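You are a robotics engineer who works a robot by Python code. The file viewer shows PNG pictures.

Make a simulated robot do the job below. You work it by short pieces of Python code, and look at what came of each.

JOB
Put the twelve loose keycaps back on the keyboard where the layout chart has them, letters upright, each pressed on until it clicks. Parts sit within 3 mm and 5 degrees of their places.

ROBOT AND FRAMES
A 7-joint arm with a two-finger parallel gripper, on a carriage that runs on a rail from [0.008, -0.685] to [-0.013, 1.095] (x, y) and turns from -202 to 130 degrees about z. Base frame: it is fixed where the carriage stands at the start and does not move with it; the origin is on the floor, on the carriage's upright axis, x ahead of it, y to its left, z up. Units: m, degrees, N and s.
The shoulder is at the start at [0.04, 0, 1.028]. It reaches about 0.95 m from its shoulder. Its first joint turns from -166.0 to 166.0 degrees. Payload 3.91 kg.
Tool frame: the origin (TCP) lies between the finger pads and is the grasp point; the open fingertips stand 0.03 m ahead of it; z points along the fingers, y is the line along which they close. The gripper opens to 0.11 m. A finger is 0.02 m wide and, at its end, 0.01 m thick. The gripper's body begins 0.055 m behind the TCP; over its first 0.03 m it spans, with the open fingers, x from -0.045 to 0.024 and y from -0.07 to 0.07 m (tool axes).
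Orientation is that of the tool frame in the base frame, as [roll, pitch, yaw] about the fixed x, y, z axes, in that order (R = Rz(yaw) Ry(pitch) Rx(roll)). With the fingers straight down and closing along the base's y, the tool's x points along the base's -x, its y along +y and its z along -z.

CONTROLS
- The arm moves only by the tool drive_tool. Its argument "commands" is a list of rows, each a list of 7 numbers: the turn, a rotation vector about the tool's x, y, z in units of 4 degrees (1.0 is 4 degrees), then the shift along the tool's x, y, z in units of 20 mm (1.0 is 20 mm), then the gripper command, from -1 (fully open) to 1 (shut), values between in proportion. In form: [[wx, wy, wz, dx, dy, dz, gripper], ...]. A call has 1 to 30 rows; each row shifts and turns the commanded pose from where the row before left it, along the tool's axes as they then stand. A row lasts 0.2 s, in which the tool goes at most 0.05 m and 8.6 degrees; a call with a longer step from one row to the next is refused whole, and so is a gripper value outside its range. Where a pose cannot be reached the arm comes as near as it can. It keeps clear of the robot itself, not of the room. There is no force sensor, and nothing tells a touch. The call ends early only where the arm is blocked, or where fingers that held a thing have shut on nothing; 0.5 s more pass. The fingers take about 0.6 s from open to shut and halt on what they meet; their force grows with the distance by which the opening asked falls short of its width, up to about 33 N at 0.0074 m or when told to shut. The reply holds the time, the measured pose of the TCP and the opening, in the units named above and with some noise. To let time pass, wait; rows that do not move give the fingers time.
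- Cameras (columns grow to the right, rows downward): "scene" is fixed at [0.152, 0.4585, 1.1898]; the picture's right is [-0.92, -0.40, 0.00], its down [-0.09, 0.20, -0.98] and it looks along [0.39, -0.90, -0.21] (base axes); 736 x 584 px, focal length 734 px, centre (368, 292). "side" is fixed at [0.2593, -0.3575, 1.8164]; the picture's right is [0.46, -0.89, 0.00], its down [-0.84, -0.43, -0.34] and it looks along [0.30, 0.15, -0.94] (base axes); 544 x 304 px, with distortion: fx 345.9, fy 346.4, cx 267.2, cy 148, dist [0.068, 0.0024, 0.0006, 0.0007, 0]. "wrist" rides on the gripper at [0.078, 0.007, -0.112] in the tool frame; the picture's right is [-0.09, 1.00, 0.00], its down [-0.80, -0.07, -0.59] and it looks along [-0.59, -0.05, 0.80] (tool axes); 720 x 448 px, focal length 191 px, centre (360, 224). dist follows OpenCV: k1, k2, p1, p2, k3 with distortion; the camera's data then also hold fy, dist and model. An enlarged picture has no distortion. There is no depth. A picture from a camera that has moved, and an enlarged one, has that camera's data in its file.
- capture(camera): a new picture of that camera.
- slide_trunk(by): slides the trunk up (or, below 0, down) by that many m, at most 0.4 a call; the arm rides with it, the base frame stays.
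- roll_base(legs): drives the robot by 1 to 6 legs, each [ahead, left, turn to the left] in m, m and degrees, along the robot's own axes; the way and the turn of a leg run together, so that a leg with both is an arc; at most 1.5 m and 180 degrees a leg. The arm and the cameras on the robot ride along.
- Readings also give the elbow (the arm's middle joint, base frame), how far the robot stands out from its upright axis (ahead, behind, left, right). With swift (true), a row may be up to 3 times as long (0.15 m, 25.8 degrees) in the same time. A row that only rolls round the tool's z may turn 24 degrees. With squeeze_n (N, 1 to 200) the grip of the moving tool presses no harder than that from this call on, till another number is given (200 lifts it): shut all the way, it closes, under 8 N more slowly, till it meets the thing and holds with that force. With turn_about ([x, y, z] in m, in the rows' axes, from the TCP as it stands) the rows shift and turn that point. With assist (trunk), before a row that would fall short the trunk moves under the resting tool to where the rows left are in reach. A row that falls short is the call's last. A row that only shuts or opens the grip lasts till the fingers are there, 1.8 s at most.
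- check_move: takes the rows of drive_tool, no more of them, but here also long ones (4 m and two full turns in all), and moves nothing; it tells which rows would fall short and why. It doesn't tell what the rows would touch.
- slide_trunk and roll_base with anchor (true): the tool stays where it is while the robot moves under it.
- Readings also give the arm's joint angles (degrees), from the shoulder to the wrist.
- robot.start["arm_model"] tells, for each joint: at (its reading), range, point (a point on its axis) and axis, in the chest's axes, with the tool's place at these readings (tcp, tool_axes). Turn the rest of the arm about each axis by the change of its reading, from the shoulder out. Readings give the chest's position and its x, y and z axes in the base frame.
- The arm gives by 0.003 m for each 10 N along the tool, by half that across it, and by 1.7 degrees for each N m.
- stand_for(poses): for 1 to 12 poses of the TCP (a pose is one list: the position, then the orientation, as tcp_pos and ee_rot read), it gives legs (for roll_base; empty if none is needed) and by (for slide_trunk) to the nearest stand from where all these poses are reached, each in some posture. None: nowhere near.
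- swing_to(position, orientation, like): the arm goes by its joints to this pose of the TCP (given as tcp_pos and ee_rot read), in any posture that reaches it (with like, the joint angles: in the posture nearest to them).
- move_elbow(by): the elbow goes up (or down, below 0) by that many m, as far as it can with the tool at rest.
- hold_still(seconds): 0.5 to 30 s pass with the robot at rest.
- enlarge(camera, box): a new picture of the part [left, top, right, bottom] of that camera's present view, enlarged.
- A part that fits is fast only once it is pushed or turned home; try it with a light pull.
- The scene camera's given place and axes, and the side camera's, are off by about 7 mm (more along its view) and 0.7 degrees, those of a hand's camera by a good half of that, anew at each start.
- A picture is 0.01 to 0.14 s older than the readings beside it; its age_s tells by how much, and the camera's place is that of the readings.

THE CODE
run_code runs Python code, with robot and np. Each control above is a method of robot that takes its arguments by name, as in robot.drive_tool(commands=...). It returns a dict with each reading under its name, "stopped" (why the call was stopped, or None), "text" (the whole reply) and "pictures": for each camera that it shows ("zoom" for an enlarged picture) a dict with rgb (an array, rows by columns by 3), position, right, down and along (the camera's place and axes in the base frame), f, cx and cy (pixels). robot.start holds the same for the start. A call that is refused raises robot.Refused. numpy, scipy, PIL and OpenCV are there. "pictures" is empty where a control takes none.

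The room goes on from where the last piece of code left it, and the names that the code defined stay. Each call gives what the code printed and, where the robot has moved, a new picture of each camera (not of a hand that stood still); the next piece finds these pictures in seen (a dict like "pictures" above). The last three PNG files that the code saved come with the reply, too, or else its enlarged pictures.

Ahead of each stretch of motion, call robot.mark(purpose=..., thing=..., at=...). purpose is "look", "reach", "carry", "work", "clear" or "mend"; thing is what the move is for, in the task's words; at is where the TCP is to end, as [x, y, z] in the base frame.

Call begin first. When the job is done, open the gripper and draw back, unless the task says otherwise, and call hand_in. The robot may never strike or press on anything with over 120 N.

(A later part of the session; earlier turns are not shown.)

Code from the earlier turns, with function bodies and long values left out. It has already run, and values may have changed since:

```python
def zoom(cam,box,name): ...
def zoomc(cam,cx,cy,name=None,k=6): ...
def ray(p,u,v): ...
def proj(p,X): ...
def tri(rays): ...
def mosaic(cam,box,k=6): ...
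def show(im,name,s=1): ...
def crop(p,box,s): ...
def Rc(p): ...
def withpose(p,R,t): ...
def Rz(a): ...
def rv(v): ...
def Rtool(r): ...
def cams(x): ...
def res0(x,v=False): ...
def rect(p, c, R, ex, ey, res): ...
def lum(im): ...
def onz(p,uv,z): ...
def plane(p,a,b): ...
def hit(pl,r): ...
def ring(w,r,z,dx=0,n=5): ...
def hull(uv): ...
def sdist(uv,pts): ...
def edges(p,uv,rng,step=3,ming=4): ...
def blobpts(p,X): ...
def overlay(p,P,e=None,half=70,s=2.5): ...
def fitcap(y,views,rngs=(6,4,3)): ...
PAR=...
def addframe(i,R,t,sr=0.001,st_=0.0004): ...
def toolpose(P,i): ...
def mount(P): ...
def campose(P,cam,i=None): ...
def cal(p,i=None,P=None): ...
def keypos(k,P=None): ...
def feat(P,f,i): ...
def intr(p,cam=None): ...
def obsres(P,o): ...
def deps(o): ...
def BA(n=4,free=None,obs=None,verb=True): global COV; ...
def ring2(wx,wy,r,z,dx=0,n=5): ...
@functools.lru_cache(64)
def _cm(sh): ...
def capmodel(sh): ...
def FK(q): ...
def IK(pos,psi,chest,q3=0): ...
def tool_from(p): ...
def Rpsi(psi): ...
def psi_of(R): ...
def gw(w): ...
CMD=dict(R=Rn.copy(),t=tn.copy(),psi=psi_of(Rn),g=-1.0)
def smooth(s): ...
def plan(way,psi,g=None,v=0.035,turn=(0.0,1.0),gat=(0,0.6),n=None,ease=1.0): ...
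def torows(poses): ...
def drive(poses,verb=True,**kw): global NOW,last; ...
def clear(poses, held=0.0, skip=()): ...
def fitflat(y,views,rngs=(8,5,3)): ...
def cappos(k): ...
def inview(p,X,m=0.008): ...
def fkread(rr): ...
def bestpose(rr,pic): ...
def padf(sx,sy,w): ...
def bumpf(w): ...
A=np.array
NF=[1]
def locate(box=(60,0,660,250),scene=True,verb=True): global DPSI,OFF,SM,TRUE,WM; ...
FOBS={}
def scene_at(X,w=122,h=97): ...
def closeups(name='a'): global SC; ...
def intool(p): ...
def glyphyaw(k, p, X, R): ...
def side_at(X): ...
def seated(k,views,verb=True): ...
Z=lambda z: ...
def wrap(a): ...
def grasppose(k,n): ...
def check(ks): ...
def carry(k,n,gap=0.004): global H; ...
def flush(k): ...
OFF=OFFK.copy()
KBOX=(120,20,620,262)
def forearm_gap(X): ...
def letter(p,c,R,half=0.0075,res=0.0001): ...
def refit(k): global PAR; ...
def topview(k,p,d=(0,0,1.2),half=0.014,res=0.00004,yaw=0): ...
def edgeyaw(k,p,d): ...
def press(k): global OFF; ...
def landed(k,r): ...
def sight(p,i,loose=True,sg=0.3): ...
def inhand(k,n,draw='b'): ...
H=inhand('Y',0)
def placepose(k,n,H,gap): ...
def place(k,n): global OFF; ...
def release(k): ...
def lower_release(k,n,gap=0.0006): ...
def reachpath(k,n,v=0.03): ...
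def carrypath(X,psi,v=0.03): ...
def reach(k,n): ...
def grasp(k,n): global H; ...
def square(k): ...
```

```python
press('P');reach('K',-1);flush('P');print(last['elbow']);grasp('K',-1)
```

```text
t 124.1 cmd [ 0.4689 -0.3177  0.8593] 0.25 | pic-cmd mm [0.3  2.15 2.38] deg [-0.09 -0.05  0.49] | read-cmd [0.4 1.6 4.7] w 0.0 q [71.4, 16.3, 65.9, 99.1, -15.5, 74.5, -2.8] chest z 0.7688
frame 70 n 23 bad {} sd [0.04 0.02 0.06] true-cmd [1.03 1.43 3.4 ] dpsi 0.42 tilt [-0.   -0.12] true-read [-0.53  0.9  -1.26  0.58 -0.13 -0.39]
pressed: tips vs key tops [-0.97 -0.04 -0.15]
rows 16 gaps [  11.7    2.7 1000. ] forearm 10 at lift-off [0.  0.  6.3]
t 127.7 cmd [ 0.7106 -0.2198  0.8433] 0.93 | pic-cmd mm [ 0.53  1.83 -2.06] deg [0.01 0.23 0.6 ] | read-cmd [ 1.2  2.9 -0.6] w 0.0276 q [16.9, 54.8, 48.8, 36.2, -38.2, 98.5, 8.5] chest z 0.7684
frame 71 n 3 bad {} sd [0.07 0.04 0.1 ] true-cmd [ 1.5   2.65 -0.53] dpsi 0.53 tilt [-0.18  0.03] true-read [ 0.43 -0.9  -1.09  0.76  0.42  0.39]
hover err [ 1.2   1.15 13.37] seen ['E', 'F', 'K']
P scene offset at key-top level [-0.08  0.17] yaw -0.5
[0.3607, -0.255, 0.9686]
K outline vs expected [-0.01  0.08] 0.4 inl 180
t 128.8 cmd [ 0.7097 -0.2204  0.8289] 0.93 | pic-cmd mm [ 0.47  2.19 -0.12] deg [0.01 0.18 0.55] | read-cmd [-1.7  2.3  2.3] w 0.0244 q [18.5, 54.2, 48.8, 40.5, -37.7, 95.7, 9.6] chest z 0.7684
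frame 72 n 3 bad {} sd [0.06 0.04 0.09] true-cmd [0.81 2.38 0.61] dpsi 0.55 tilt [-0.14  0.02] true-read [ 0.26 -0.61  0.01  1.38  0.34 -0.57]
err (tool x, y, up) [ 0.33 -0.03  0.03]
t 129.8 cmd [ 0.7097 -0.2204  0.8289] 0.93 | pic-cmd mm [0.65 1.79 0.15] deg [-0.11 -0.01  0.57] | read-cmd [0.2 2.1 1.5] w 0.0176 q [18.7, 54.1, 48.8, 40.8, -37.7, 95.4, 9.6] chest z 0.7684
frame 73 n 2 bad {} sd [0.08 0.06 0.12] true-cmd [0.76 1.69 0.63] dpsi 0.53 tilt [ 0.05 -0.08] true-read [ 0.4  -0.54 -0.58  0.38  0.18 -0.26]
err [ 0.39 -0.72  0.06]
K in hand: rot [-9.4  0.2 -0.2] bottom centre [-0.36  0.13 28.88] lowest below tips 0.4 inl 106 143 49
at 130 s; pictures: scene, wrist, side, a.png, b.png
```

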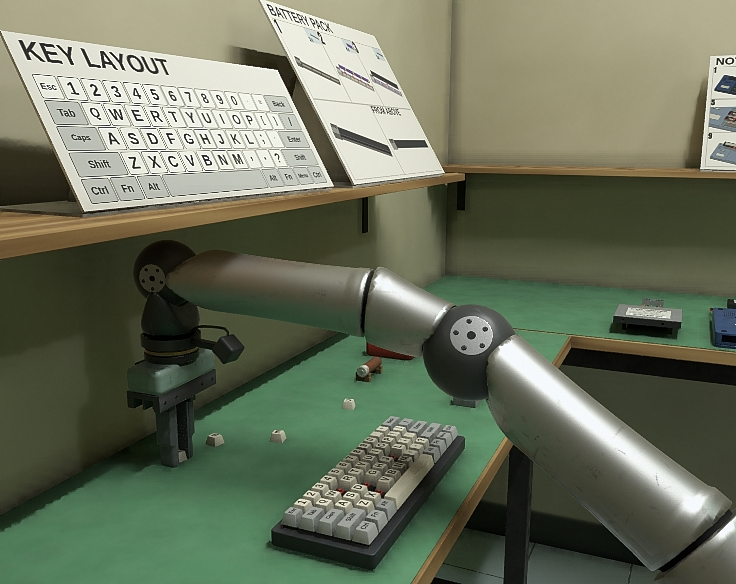

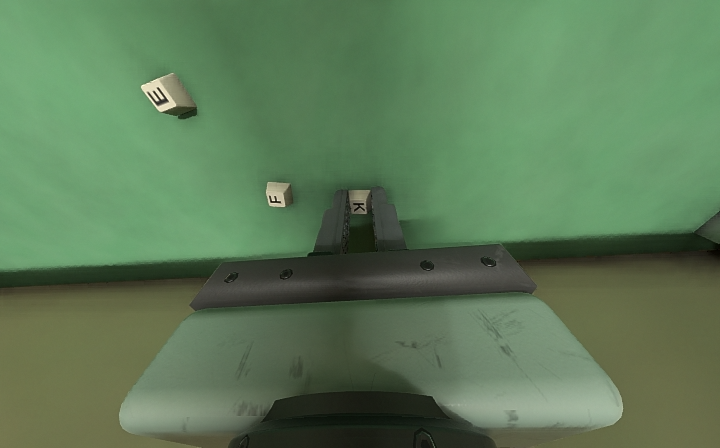

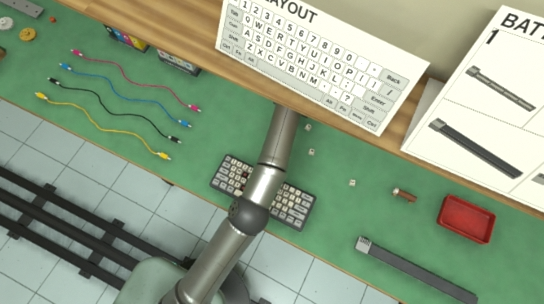

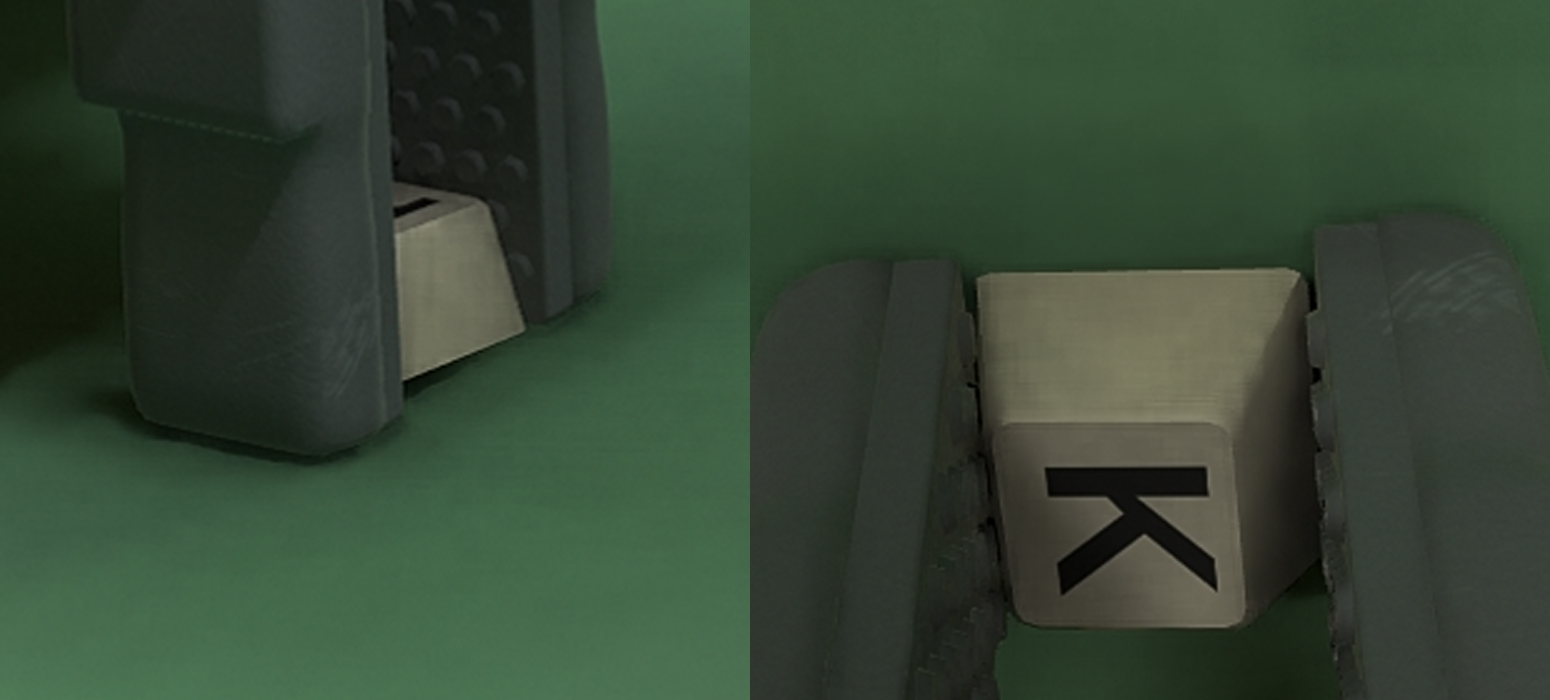

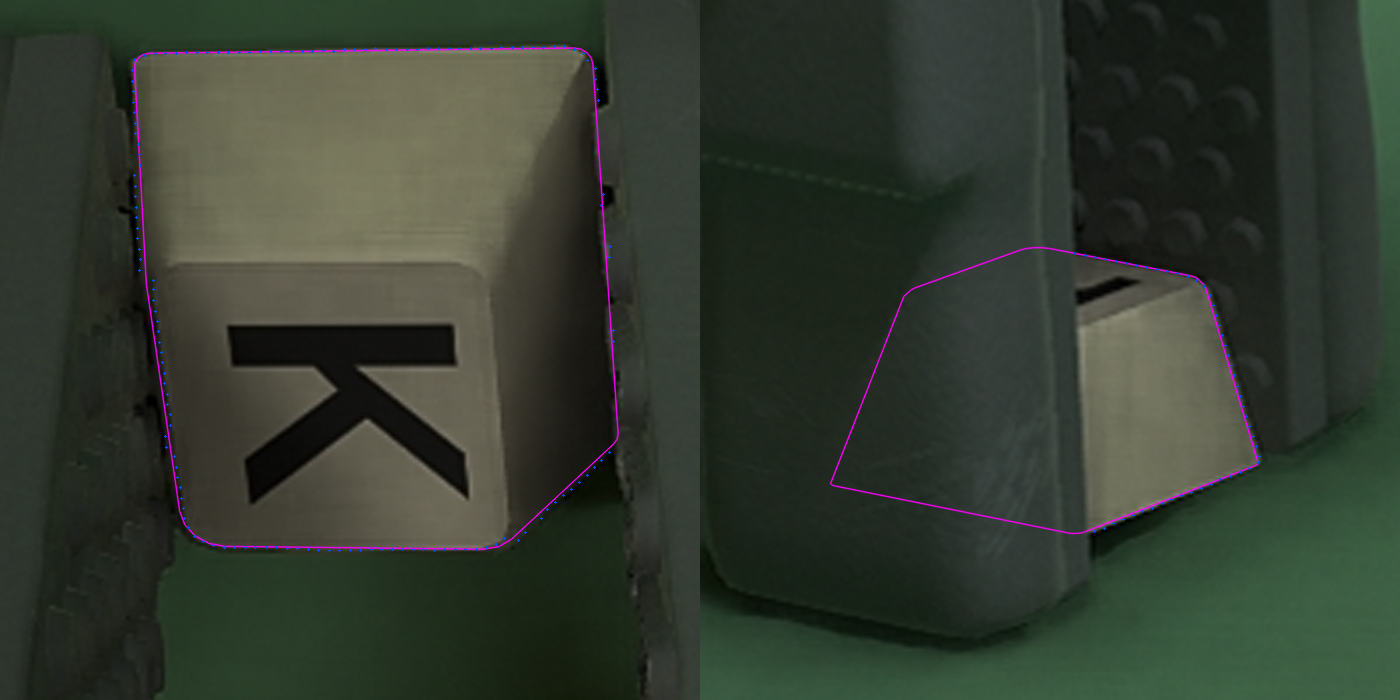

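```python
landed('K',place('K',-1))
```

```text
rows 17 gaps [  12.2    3.6 1000. ]
t 133.6 cmd [ 0.4512 -0.2839  0.867 ] -89.94 | pic-cmd mm [ 0.71  2.18 -0.56] deg [ 0.15 -0.08  0.42] | read-cmd [-0.1  2.1  0.5] w 0.0173 q [53.6, 5.5, 43.5, 103.2, -3.9, 72.7, 80.6] chest z 0.7675
frame 74 n 15 bad {} sd [0.02 0.03 0.04] true-cmd [0.7  1.71 0.17] dpsi 0.36 tilt [0.05 0.18] true-read [ 0.59  0.62 -1.05  0.64 -0.28 -0.02]
err [0.4  0.61 0.27]
K in hand: rot [-12.2   0.2  -0.1] bottom centre [-0.37  0.18 29.56] lowest below tips 1.5 inl 108 102 54
t 134.2 cmd [ 0.4509 -0.2843  0.8633] -89.75 | pic-cmd mm [-0.53  1.37 -2.19] deg [ 0.22 -0.07  0.37] | read-cmd [ 0.4 -0.1  0.5] w 0.0173 q [53.6, 5.6, 43.3, 103.7, -3.9, 72.1, 80.4] chest z 0.7675
frame 75 n 15 bad {} sd [0.02 0.02 0.04] true-cmd [ 0.61  0.75 -0.15] dpsi 0.28 tilt [0.07 0.22] true-read [-0.12  0.1  -1.73  0.86  0.1   0.34]
err [ 0.01 -0.81 -0.33]
t 134.9 cmd [ 0.4509 -0.2839  0.8634] -89.75 | pic-cmd mm [ 0.22  1.62 -1.08] deg [0.25 0.01 0.3 ] | read-cmd [1.3 1.7 0.4] w 0.0173 q [53.5, 5.7, 43.4, 103.7, -4.0, 72.1, 80.5] chest z 0.7675
frame 76 n 16 bad {} sd [0.02 0.02 0.04] true-cmd [ 0.95  1.4  -0.19] dpsi 0.30 tilt [0.06 0.21] true-read [-0.76 -1.22  0.01  0.49 -0.18  0.05]
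err [ 0.34  0.25 -0.2 ]
t 135.2 cmd [ 0.4509 -0.2839  0.8634] -89.75 | pic-cmd mm [ 0.22  1.53 -1.09] deg [0.25 0.01 0.3 ] | read-cmd [1.3 1.7 0.4] w 0.0213 q [53.5, 5.7, 43.3, 103.7, -4.0, 72.1, 80.5] chest z 0.7675
frame 77 n 14 bad {} sd [0.02 0.02 0.04] true-cmd [ 0.84  1.19 -0.22] dpsi 0.29 tilt [0.06 0.2 ] true-read [-0.84 -1.22 -0.12  0.39 -0.22  0.03]
K off seat mm [0.27 0.52 1.21]  ['wrist', 'scene'] miss 0.03 yaw [0.7, 0.6] fit [0.07, 0.06]
landed [0.27 0.52 1.21] edge yaw 1.0
at 135 s; pictures: scene, wrist, side, a.png, b.png
```

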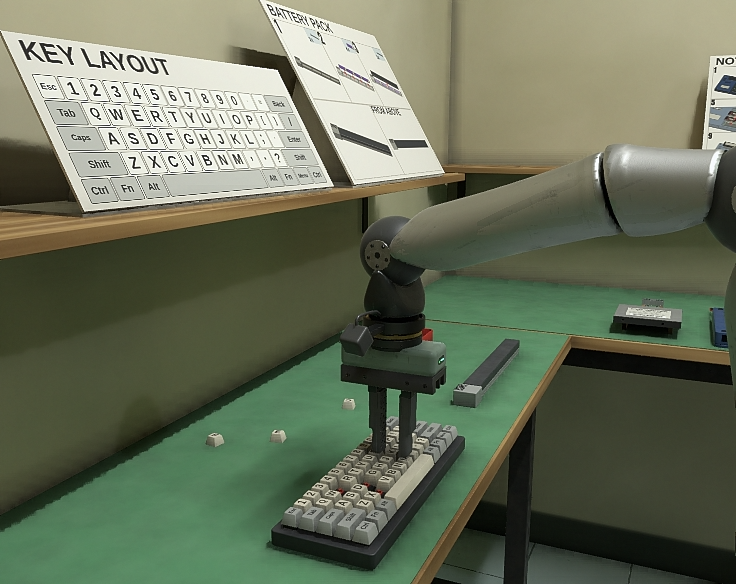

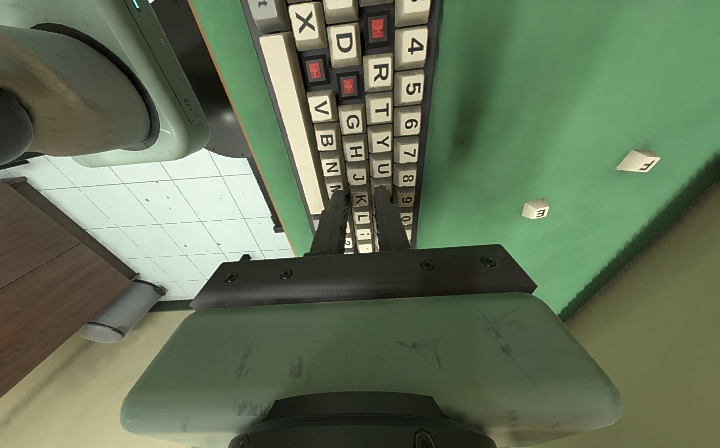

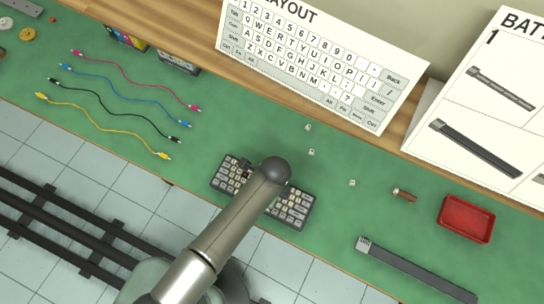

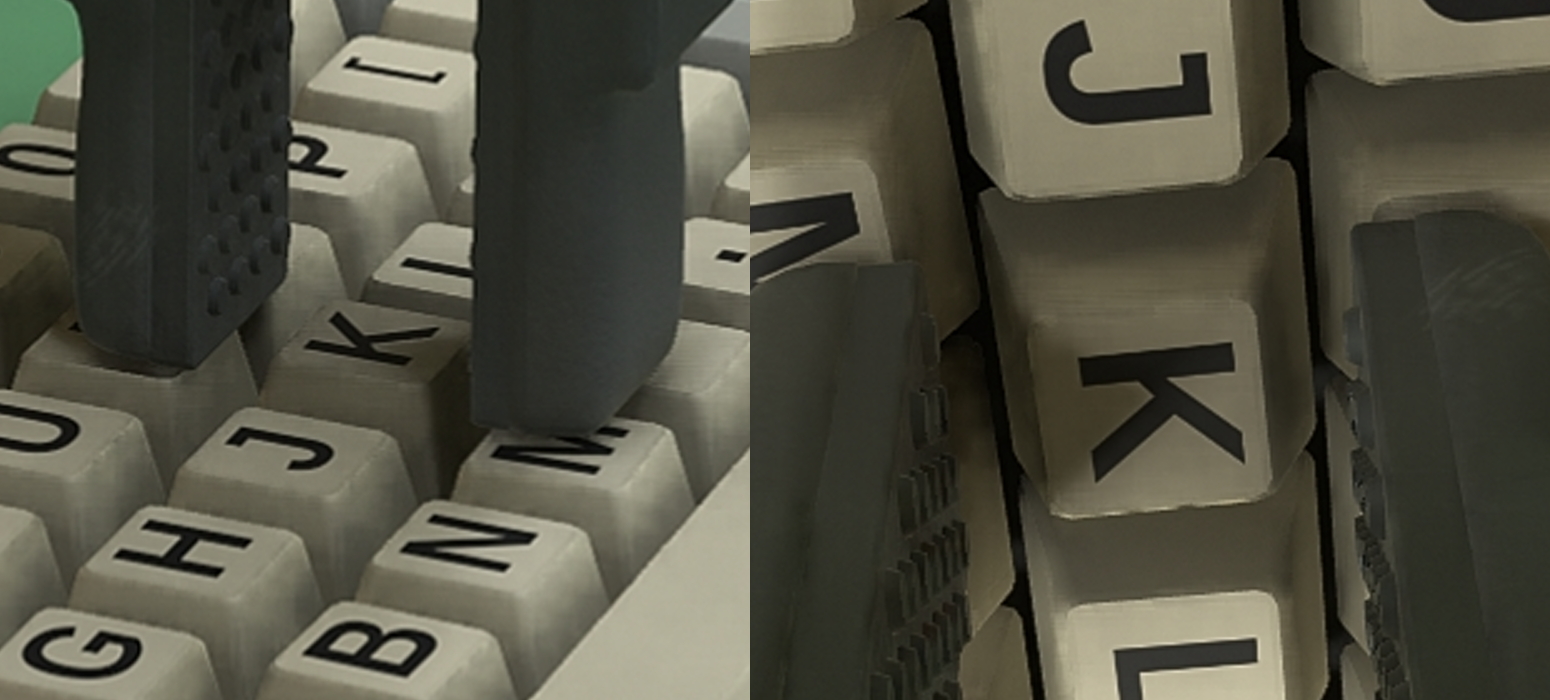

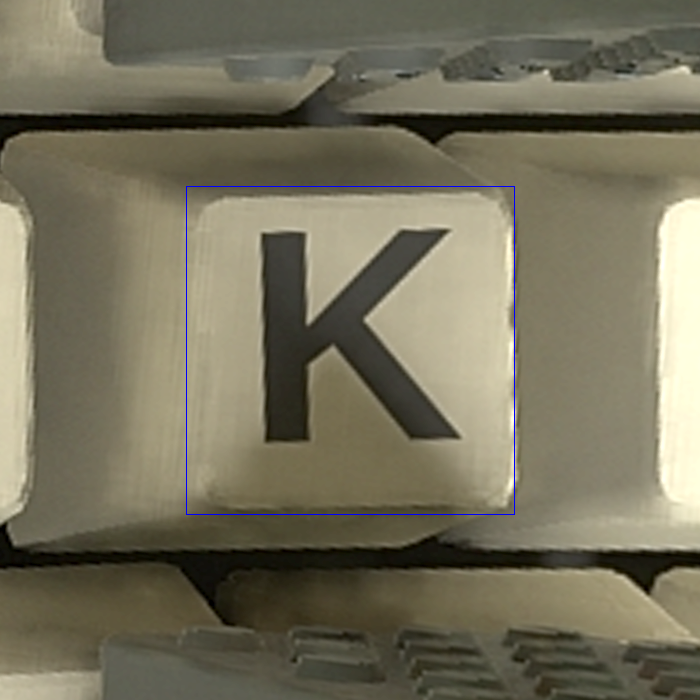

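```python
press('K');reach('E',0);flush('K');grasp('E',0)
```

```text
t 137.3 cmd [ 0.4506 -0.2843  0.8586] -89.75 | pic-cmd mm [0.58 1.98 3.42] deg [0.23 0.07 0.32] | read-cmd [1.6 2.1 4.8] w 0.0001 q [53.2, 5.9, 43.1, 103.7, -4.2, 72.1, 80.6] chest z 0.768
frame 78 n 15 bad {} sd [0.02 0.02 0.04] true-cmd [1.16 1.57 4.28] dpsi 0.31 tilt [-0.01  0.17] true-read [-0.95 -1.18 -0.13  0.34 -0.52  0.04]
pressed: tips vs key tops [0.32 0.38 0.01]
rows 12 gaps [  11.3    4.  1000. ] forearm 12 at lift-off [ 0.2 -0.   8.3]
t 140.1 cmd [ 0.6317 -0.3281  0.8433] -78.95 | pic-cmd mm [2.07 3.29 1.05] deg [0.22 0.02 0.54] | read-cmd [0.9 1.  0.4] w 0.0258 q [35.3, 39.4, 41.8, 63.4, -25.0, 85.4, 80.0] chest z 0.768
frame 79 n 6 bad {} sd [0.05 0.03 0.05] true-cmd [2.24 2.35 0.28] dpsi 0.41 tilt [-0.06  0.21] true-read [-0.14  0.61 -2.27  0.81 -0.13 -0.62]
hover err [ 1.94  0.85 14.18] seen ['8', '9', '0', 'O', 'E', 'F']
K scene offset at key-top level [0.13 0.28] yaw 0.7
E outline vs expected [-0.02  0.04] 0.3 inl 144
t 141.1 cmd [ 0.6306 -0.3287  0.8281] -78.95 | pic-cmd mm [1.51 1.83 0.29] deg [ 0.18 -0.08  0.43] | read-cmd [2.8 3.  1.2] w 0.023 q [35.7, 39.5, 41.3, 65.7, -25.0, 83.2, 80.3] chest z 0.7681
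frame 80 n 4 bad {} sd [0.05 0.03 0.05] true-cmd [2.75 2.25 1.48] dpsi 0.42 tilt [-0.01  0.19] true-read [ 0.16  1.62 -0.23  0.79 -0.25  0.52]
err (tool x, y, up) [-0.06  0.98  0.1 ]
t 141.9 cmd [ 0.6306 -0.3287  0.8281] -78.95 | pic-cmd mm [1.06 1.78 0.2 ] deg [ 0.1  -0.05  0.44] | read-cmd [2.4 2.9 1.2] w 0.0173 q [35.7, 39.4, 41.3, 65.8, -25.0, 83.1, 80.3] chest z 0.7681
frame 81 n 3 bad {} sd [0.08 0.03 0.07] true-cmd [2.12 2.07 1.48] dpsi 0.42 tilt [0.04 0.11] true-read [ 0.1   0.12 -0.23  0.5  -0.38  0.48]
err [-0.12  0.33  0.1 ]
E in hand: rot [13.1  0.6 -0. ] bottom centre [ 0.07 -0.33 27.19] lowest below tips -0.7 inl 112 123 59
at 142 s; pictures: scene, wrist, side, a.png, b.png
```

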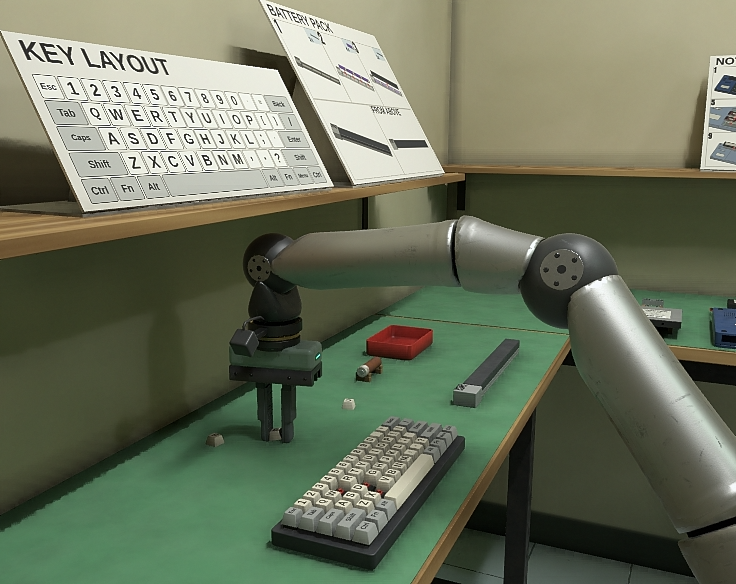

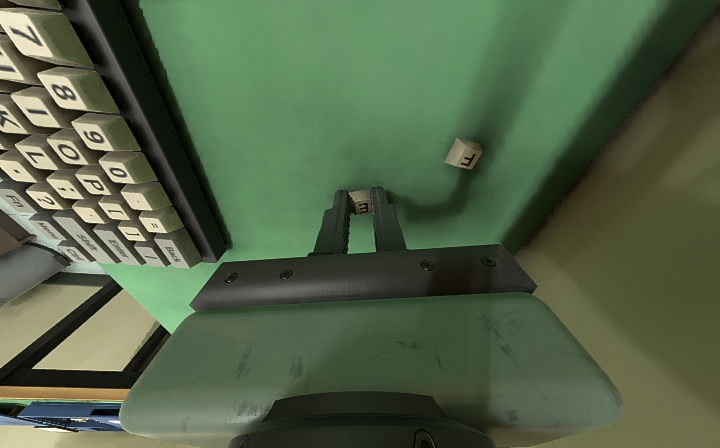

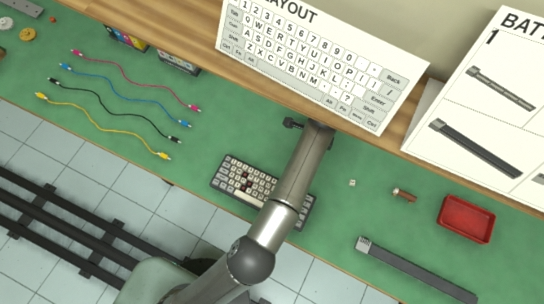

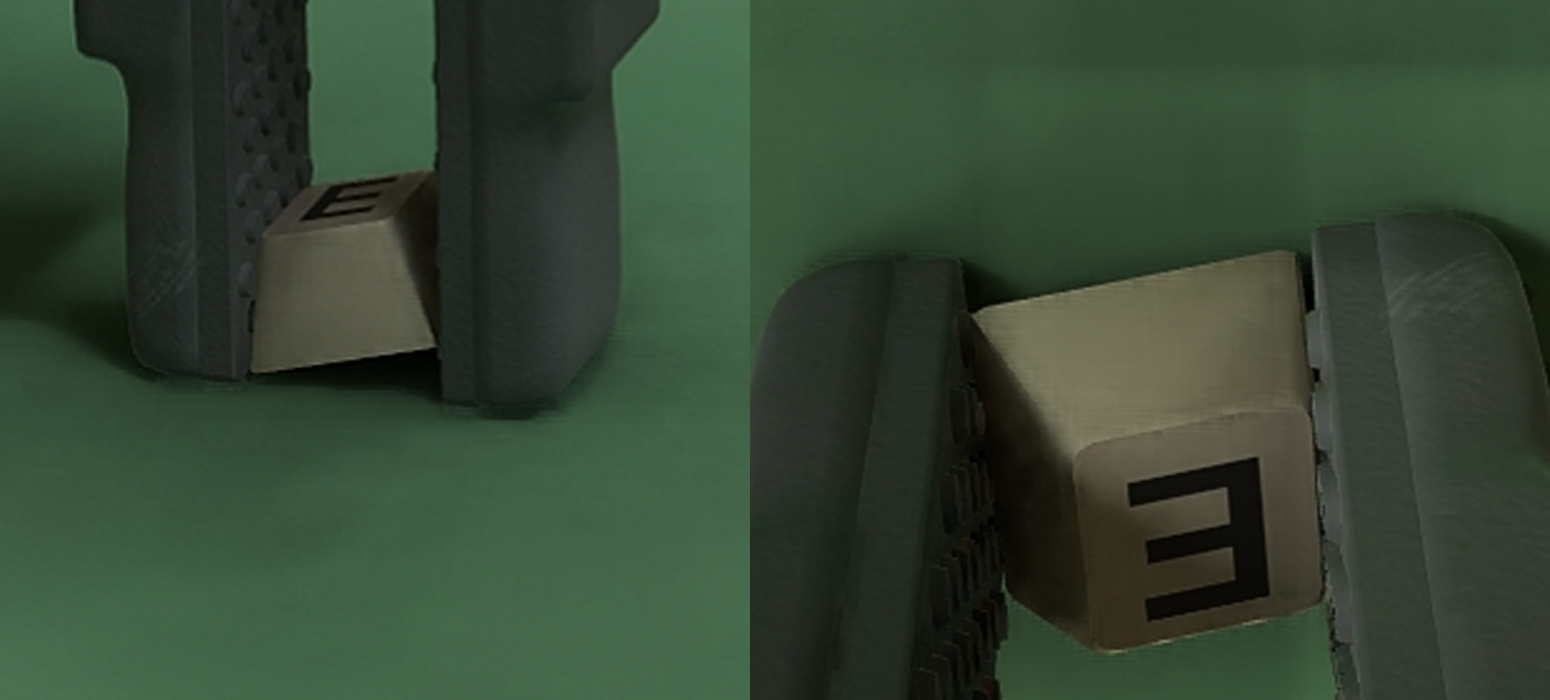

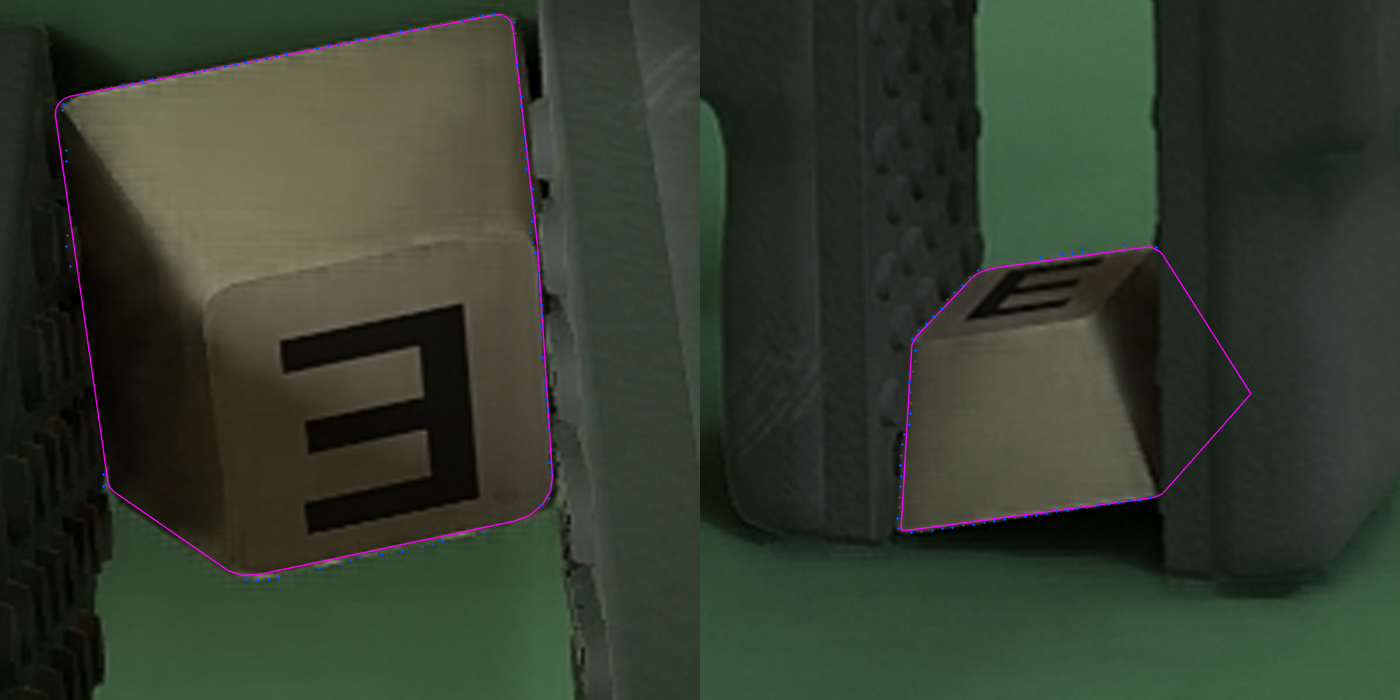

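```python
def place(k,n):
    global OFF
    assert H is not None and 8<abs(H['rot'][0])<22,'grip'
    OFF=A([0.0008,0.0012,-0.0001]);carry(k,n)
    assert H is not None and abs(H['rot'][0])<22 and abs(H['rot'][1])<4 and len(FOBS[NF[0]])>=5
    return lower_release(k,n)
landed('E',place('E',0))
```

```text
rows 14 gaps [  13.     3.6 1000. ]
t 145.1 cmd [ 0.4688 -0.184   0.867 ] 0.17 | pic-cmd mm [ 0.39  2.33 -3.35] deg [-0.19  0.16  0.38] | read-cmd [ 0.9  1.  -0.8] w 0.0173 q [62.3, 14.3, 73.4, 102.1, -14.4, 74.3, 14.3] chest z 0.7683
frame 82 n 19 bad {} sd [0.03 0.02 0.05] true-cmd [ 1.31  1.13 -1.51] dpsi 0.29 tilt [-0.13 -0.22] true-read [-0.54 -0.51 -1.5   0.8  -0.37  0.3 ]
err [ 0.51 -0.07 -1.41]
E in hand: rot [12.9  1.3 -0.1] bottom centre [ 0.08 -0.28 27.36] lowest below tips -0.5 inl 131 130 47
t 145.9 cmd [ 0.4684 -0.184   0.865 ] 0.25 | pic-cmd mm [ 1.46  1.34 -1.74] deg [-0.16  0.14  0.08] | read-cmd [ 1.   2.2 -0.1] w 0.0173 q [62.1, 14.4, 73.3, 102.2, -14.4, 74.1, 14.5] chest z 0.7683
frame 83 n 19 bad {} sd [0.03 0.02 0.05] true-cmd [ 1.54  1.59 -0.88] dpsi 0.05 tilt [-0.13 -0.19] true-read [-0.43 -0.26 -0.36  0.43 -0.18 -0.17]
err [0.35 0.45 0.63]
t 146.4 cmd [ 0.4684 -0.184   0.865 ] 0.25 | pic-cmd mm [ 1.58 -0.07 -2.22] deg [-0.28  0.22  0.6 ] | read-cmd [ 1.   2.1 -0.1] w 0.0212 q [62.2, 14.4, 73.4, 102.2, -14.5, 74.1, 14.1] chest z 0.7679
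frame 84 n 20 bad {} sd [0.03 0.02 0.04] true-cmd [ 1.55  1.45 -0.91] dpsi 0.57 tilt [-0.16 -0.21] true-read [ 1.25 -0.88 -0.5   0.27  0.7   0.04]
E off seat mm [-0.58  0.18  2.  ] (z assumed) ['wrist'] miss 0.00 yaw [1.6] fit [0.07]
landed [-0.15  0.15  1.2 ] edge yaw 2.6
at 146 s; pictures: scene, wrist, side, a.png, b.png
```

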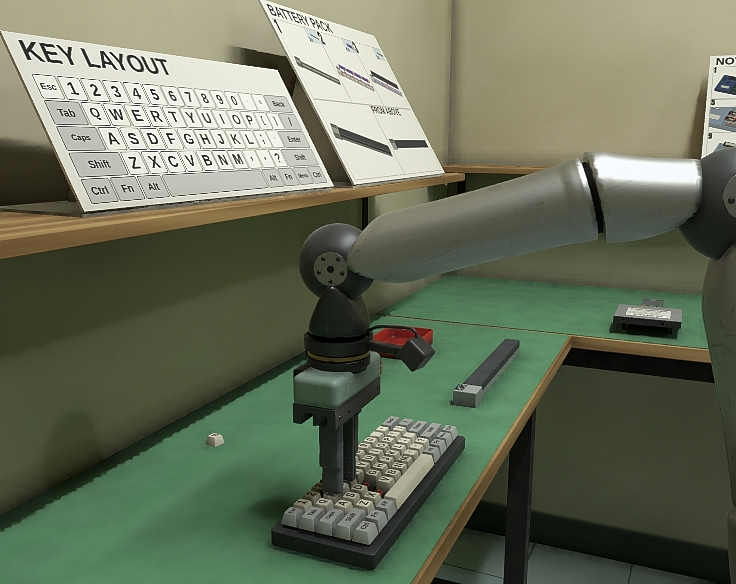

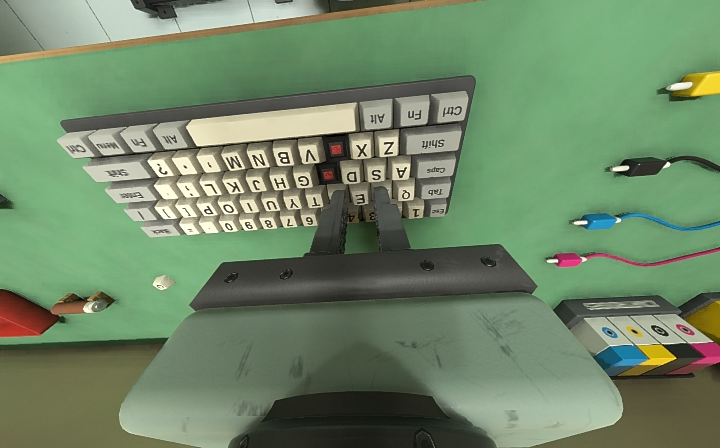

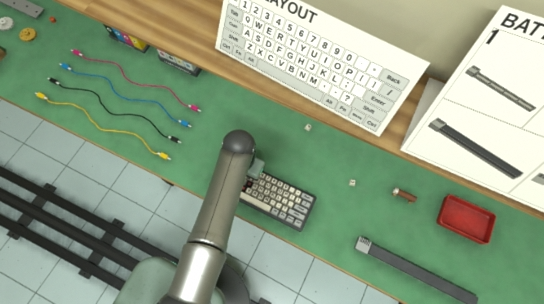

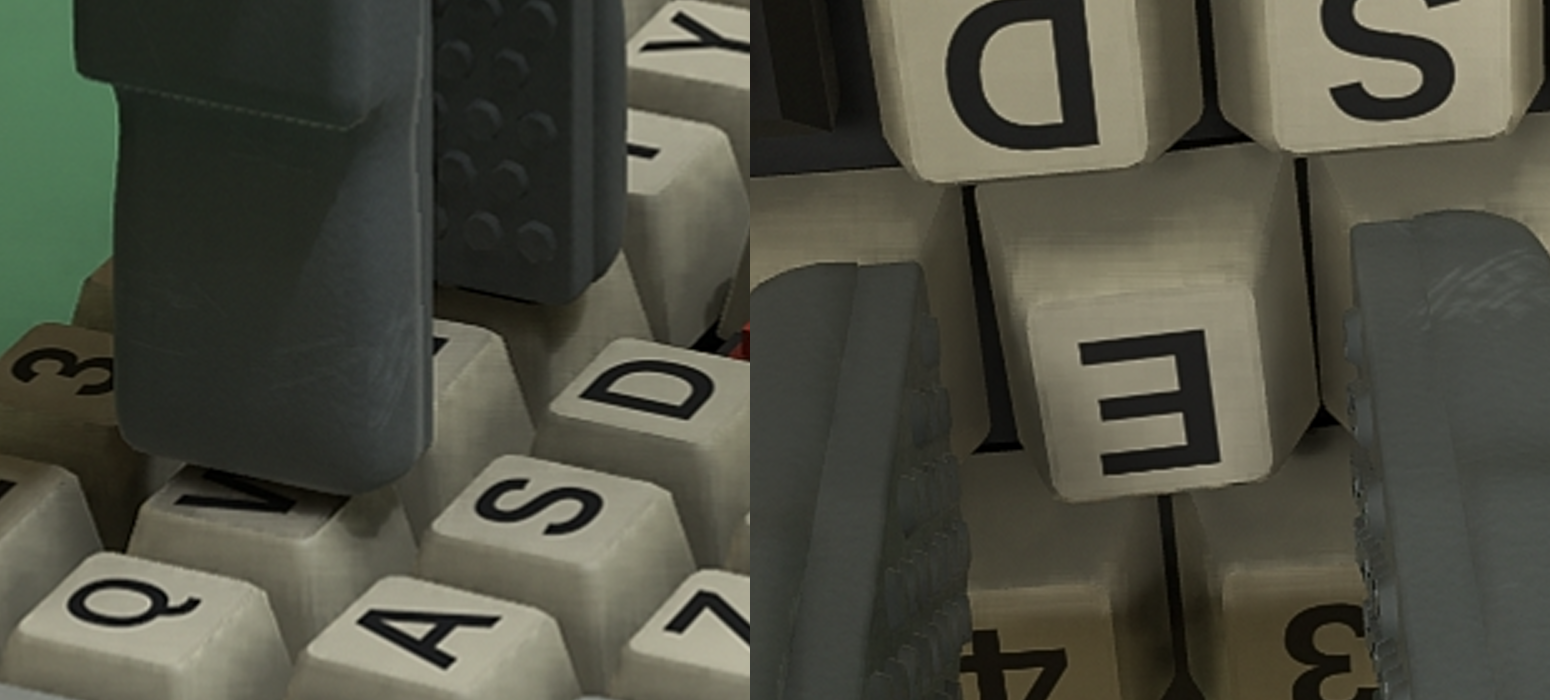

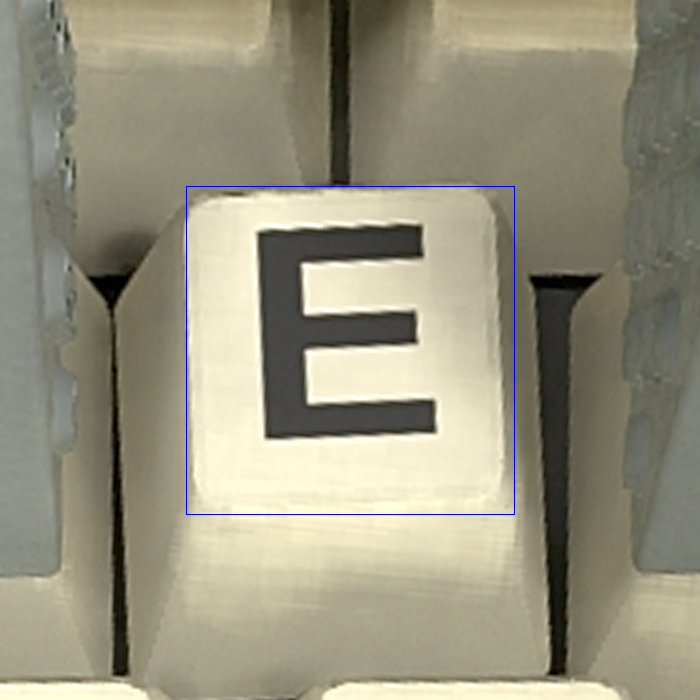

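```python
press('E');reach('F',1);flush('E');grasp('F',1)
```

```text
t 148.4 cmd [ 0.4679 -0.1844  0.8593] 0.25 | pic-cmd mm [2.76 1.55 2.75] deg [-0.35  0.03  0.17] | read-cmd [ 1.2 -0.   4.5] w 0.0001 q [62.2, 14.2, 73.1, 102.6, -14.4, 73.7, 14.3] chest z 0.7681
frame 85 n 22 bad {} sd [0.03 0.02 0.04] true-cmd [1.44 0.84 3.66] dpsi 0.13 tilt [-0.01 -0.29] true-read [ 1.11 -0.2  -0.77 -0.35  0.48  0.02]
pressed: tips vs key tops [-0.12 -0.61  0.07]
rows 15 gaps [  11.1    3.3 1000. ] forearm 11 at lift-off [ 0.  -0.   6.9]
t 151.8 cmd [ 0.7004 -0.2842  0.8433] -9.35 | pic-cmd mm [-0.54  3.17 -1.53] deg [0.29 0.14 0.38] | read-cmd [ 0.2  2.1 -0. ] w 0.0271 q [23.8, 53.4, 48.6, 39.6, -37.1, 96.9, 14.2] chest z 0.7675
frame 86 n 1 bad {} sd [0.24 0.08 0.44] true-cmd [ 0.46  2.75 -0.58] dpsi 0.38 tilt [-0.14  0.29] true-read [ 0.02 -0.07  0.01  0.57  0.16  0.28]
hover err [ 0.16  1.25 13.32] seen ['F']
E scene offset at key-top level [-0.22 -0.2 ] yaw 1.5
F outline vs expected [ 0.  -0.1] 0.4 inl 155
t 152.8 cmd [ 0.7003 -0.2848  0.8289] -9.35 | pic-cmd mm [ 0.31  3.28 -0.56] deg [0.16 0.13 0.28] | read-cmd [0.8 3.3 1.4] w 0.0239 q [24.6, 53.5, 48.4, 42.0, -36.9, 94.9, 14.8] chest z 0.7676
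frame 87 n 1 bad {} sd [0.25 0.08 0.43] true-cmd [1.65 2.9  0.97] dpsi 0.28 tilt [-0.13  0.16] true-read [-0.01 -0.08  0.01  1.03 -0.08  0.6 ]
err (tool x, y, up) [-1.14  0.59  0.45]
t 154.1 cmd [ 0.7003 -0.2848  0.828 ] -9.35 | pic-cmd mm [ 1.19  2.25 -0.73] deg [-0.11 -0.16  0.28] | read-cmd [0.3 3.8 2.3] w 0.0174 q [24.8, 53.1, 48.4, 42.8, -36.9, 94.3, 15.1] chest z 0.7675
frame 88 n 0 bad {} sd [0.5 0.5 0.5] true-cmd [0.86 2.8  0.93] dpsi 0.28 tilt [ 0.16 -0.11] true-read [0. 0. 0. 0. 0. 0.]
err [-0.38  0.37 -0.54]
F in hand: rot [ 8.8 -0.1  0.2] bottom centre [ 1.17 -0.34 28.99] lowest below tips 0.4 inl 95 126 24
at 154 s; pictures: scene, wrist, side, a.png, b.png
```

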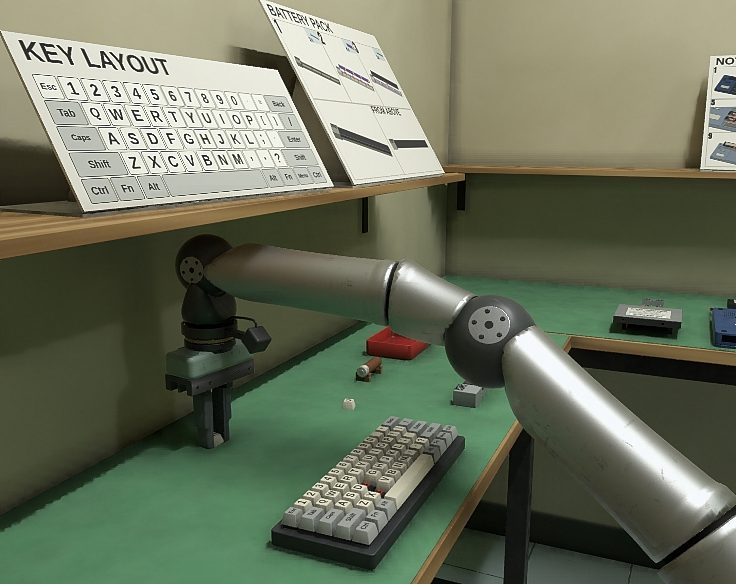

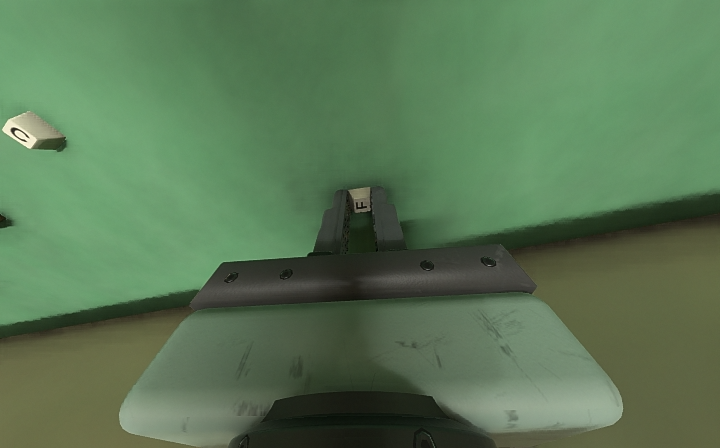

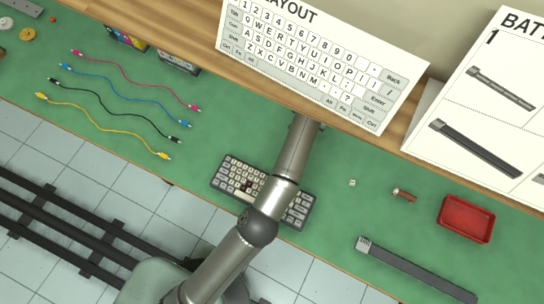

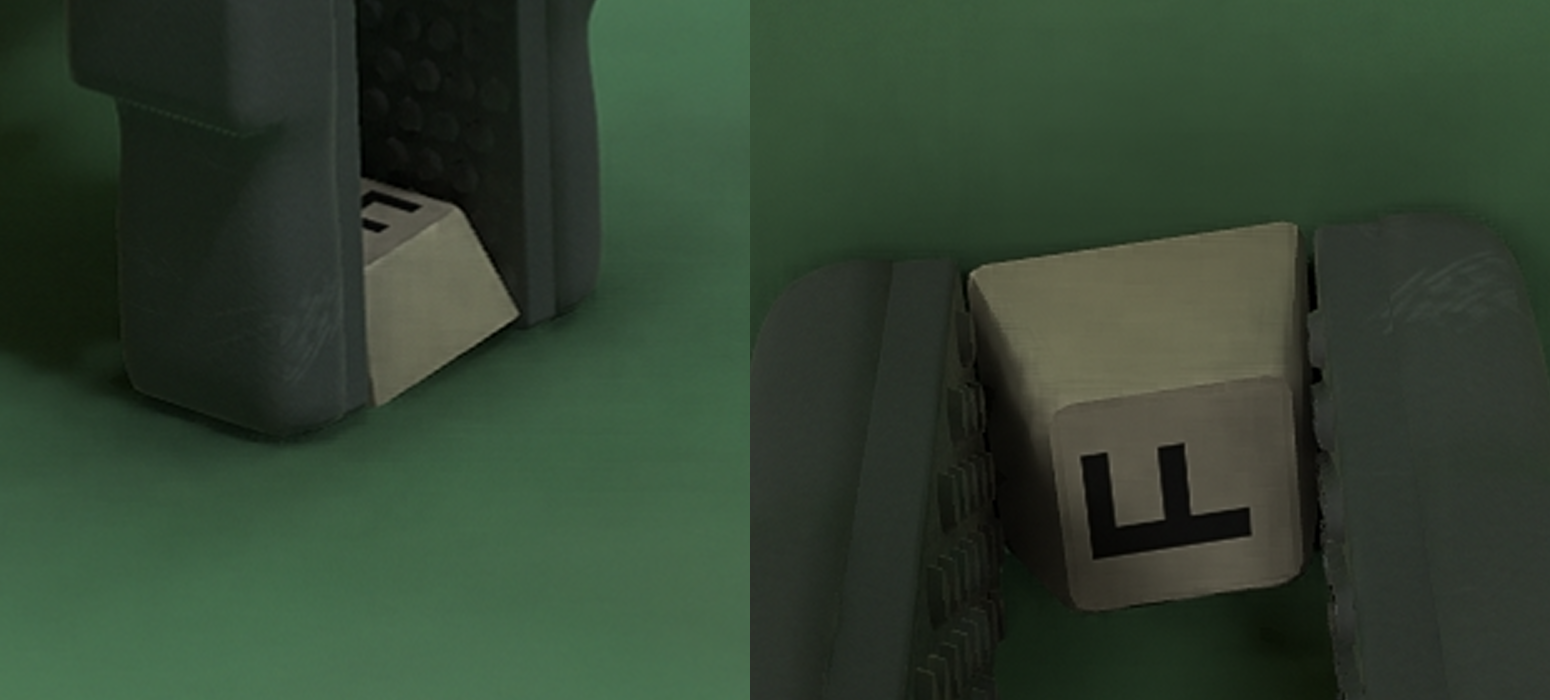

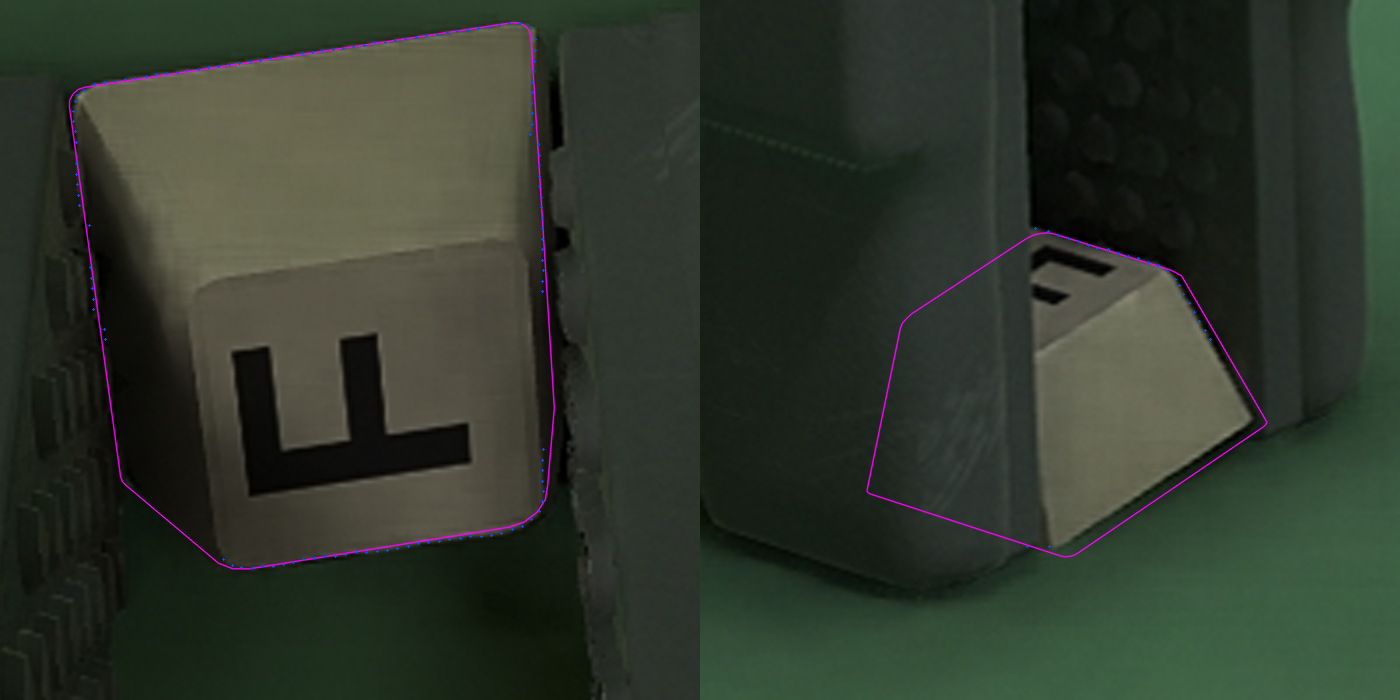

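```python
landed('F',place('F',1))
```

```text
rows 17 gaps [  11.9    3.6 1000. ]
t 157.8 cmd [ 0.4497 -0.207   0.867 ] 90.32 | pic-cmd mm [ 0.87  2.06 -0.97] deg [-0.19 -0.29  0.2 ] | read-cmd [-0.9  0.8 -0.9] w 0.0175 q [75.3, 33.5, 99.9, 105.5, -33.4, 82.2, -58.8] chest z 0.7675
frame 89 n 14 bad {} sd [0.03 0.03 0.05] true-cmd [ 0.13  1.76 -0.79] dpsi 0.10 tilt [ 0.31 -0.07] true-read [ 1.97 -0.37 -1.71 -0.02  0.54 -0.06]
err [-0.67  0.56 -0.69]
F in hand: rot [11.3 -0.9 -0.1] bottom centre [ 1.7  -0.25 28.41] lowest below tips 0.3 inl 90 113 18
t 158.6 cmd [ 0.4503 -0.207   0.8642] 90.25 | pic-cmd mm [ 1.95  0.45 -1.54] deg [-0.1  -0.28  0.2 ] | read-cmd [0.4 1.1 0.8] w 0.0175 q [74.9, 33.7, 99.3, 105.6, -33.6, 81.9, -58.8] chest z 0.7675
frame 90 n 15 bad {} sd [0.03 0.02 0.04] true-cmd [ 0.97  1.15 -0.76] dpsi 0.17 tilt [ 0.29 -0.05] true-read [ 0.83 -0.3  -0.54 -0.31  0.56 -0.33]
err [ 0.65 -0.61  0.03]
t 159.2 cmd [ 0.4503 -0.207   0.8642] 90.25 | pic-cmd mm [ 1.89  0.46 -1.43] deg [-0.09 -0.29  0.19] | read-cmd [0.3 1.1 0.9] w 0.0214 q [74.9, 33.7, 99.3, 105.6, -33.6, 81.9, -58.8] chest z 0.7675
frame 91 n 14 bad {} sd [0.03 0.02 0.04] true-cmd [ 0.97  1.11 -0.67] dpsi 0.15 tilt [ 0.31 -0.04] true-read [ 0.81 -0.35 -0.62 -0.26  0.52 -0.33]
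F off seat mm [ 0.46 -0.44  1.19]  ['wrist', 'scene'] miss 0.02 yaw [-3.8, -3.5] fit [0.06, 0.08]
landed [ 0.46 -0.44  1.19] edge yaw -3.4
at 159 s; pictures: scene, wrist, side, a.png, b.png
```

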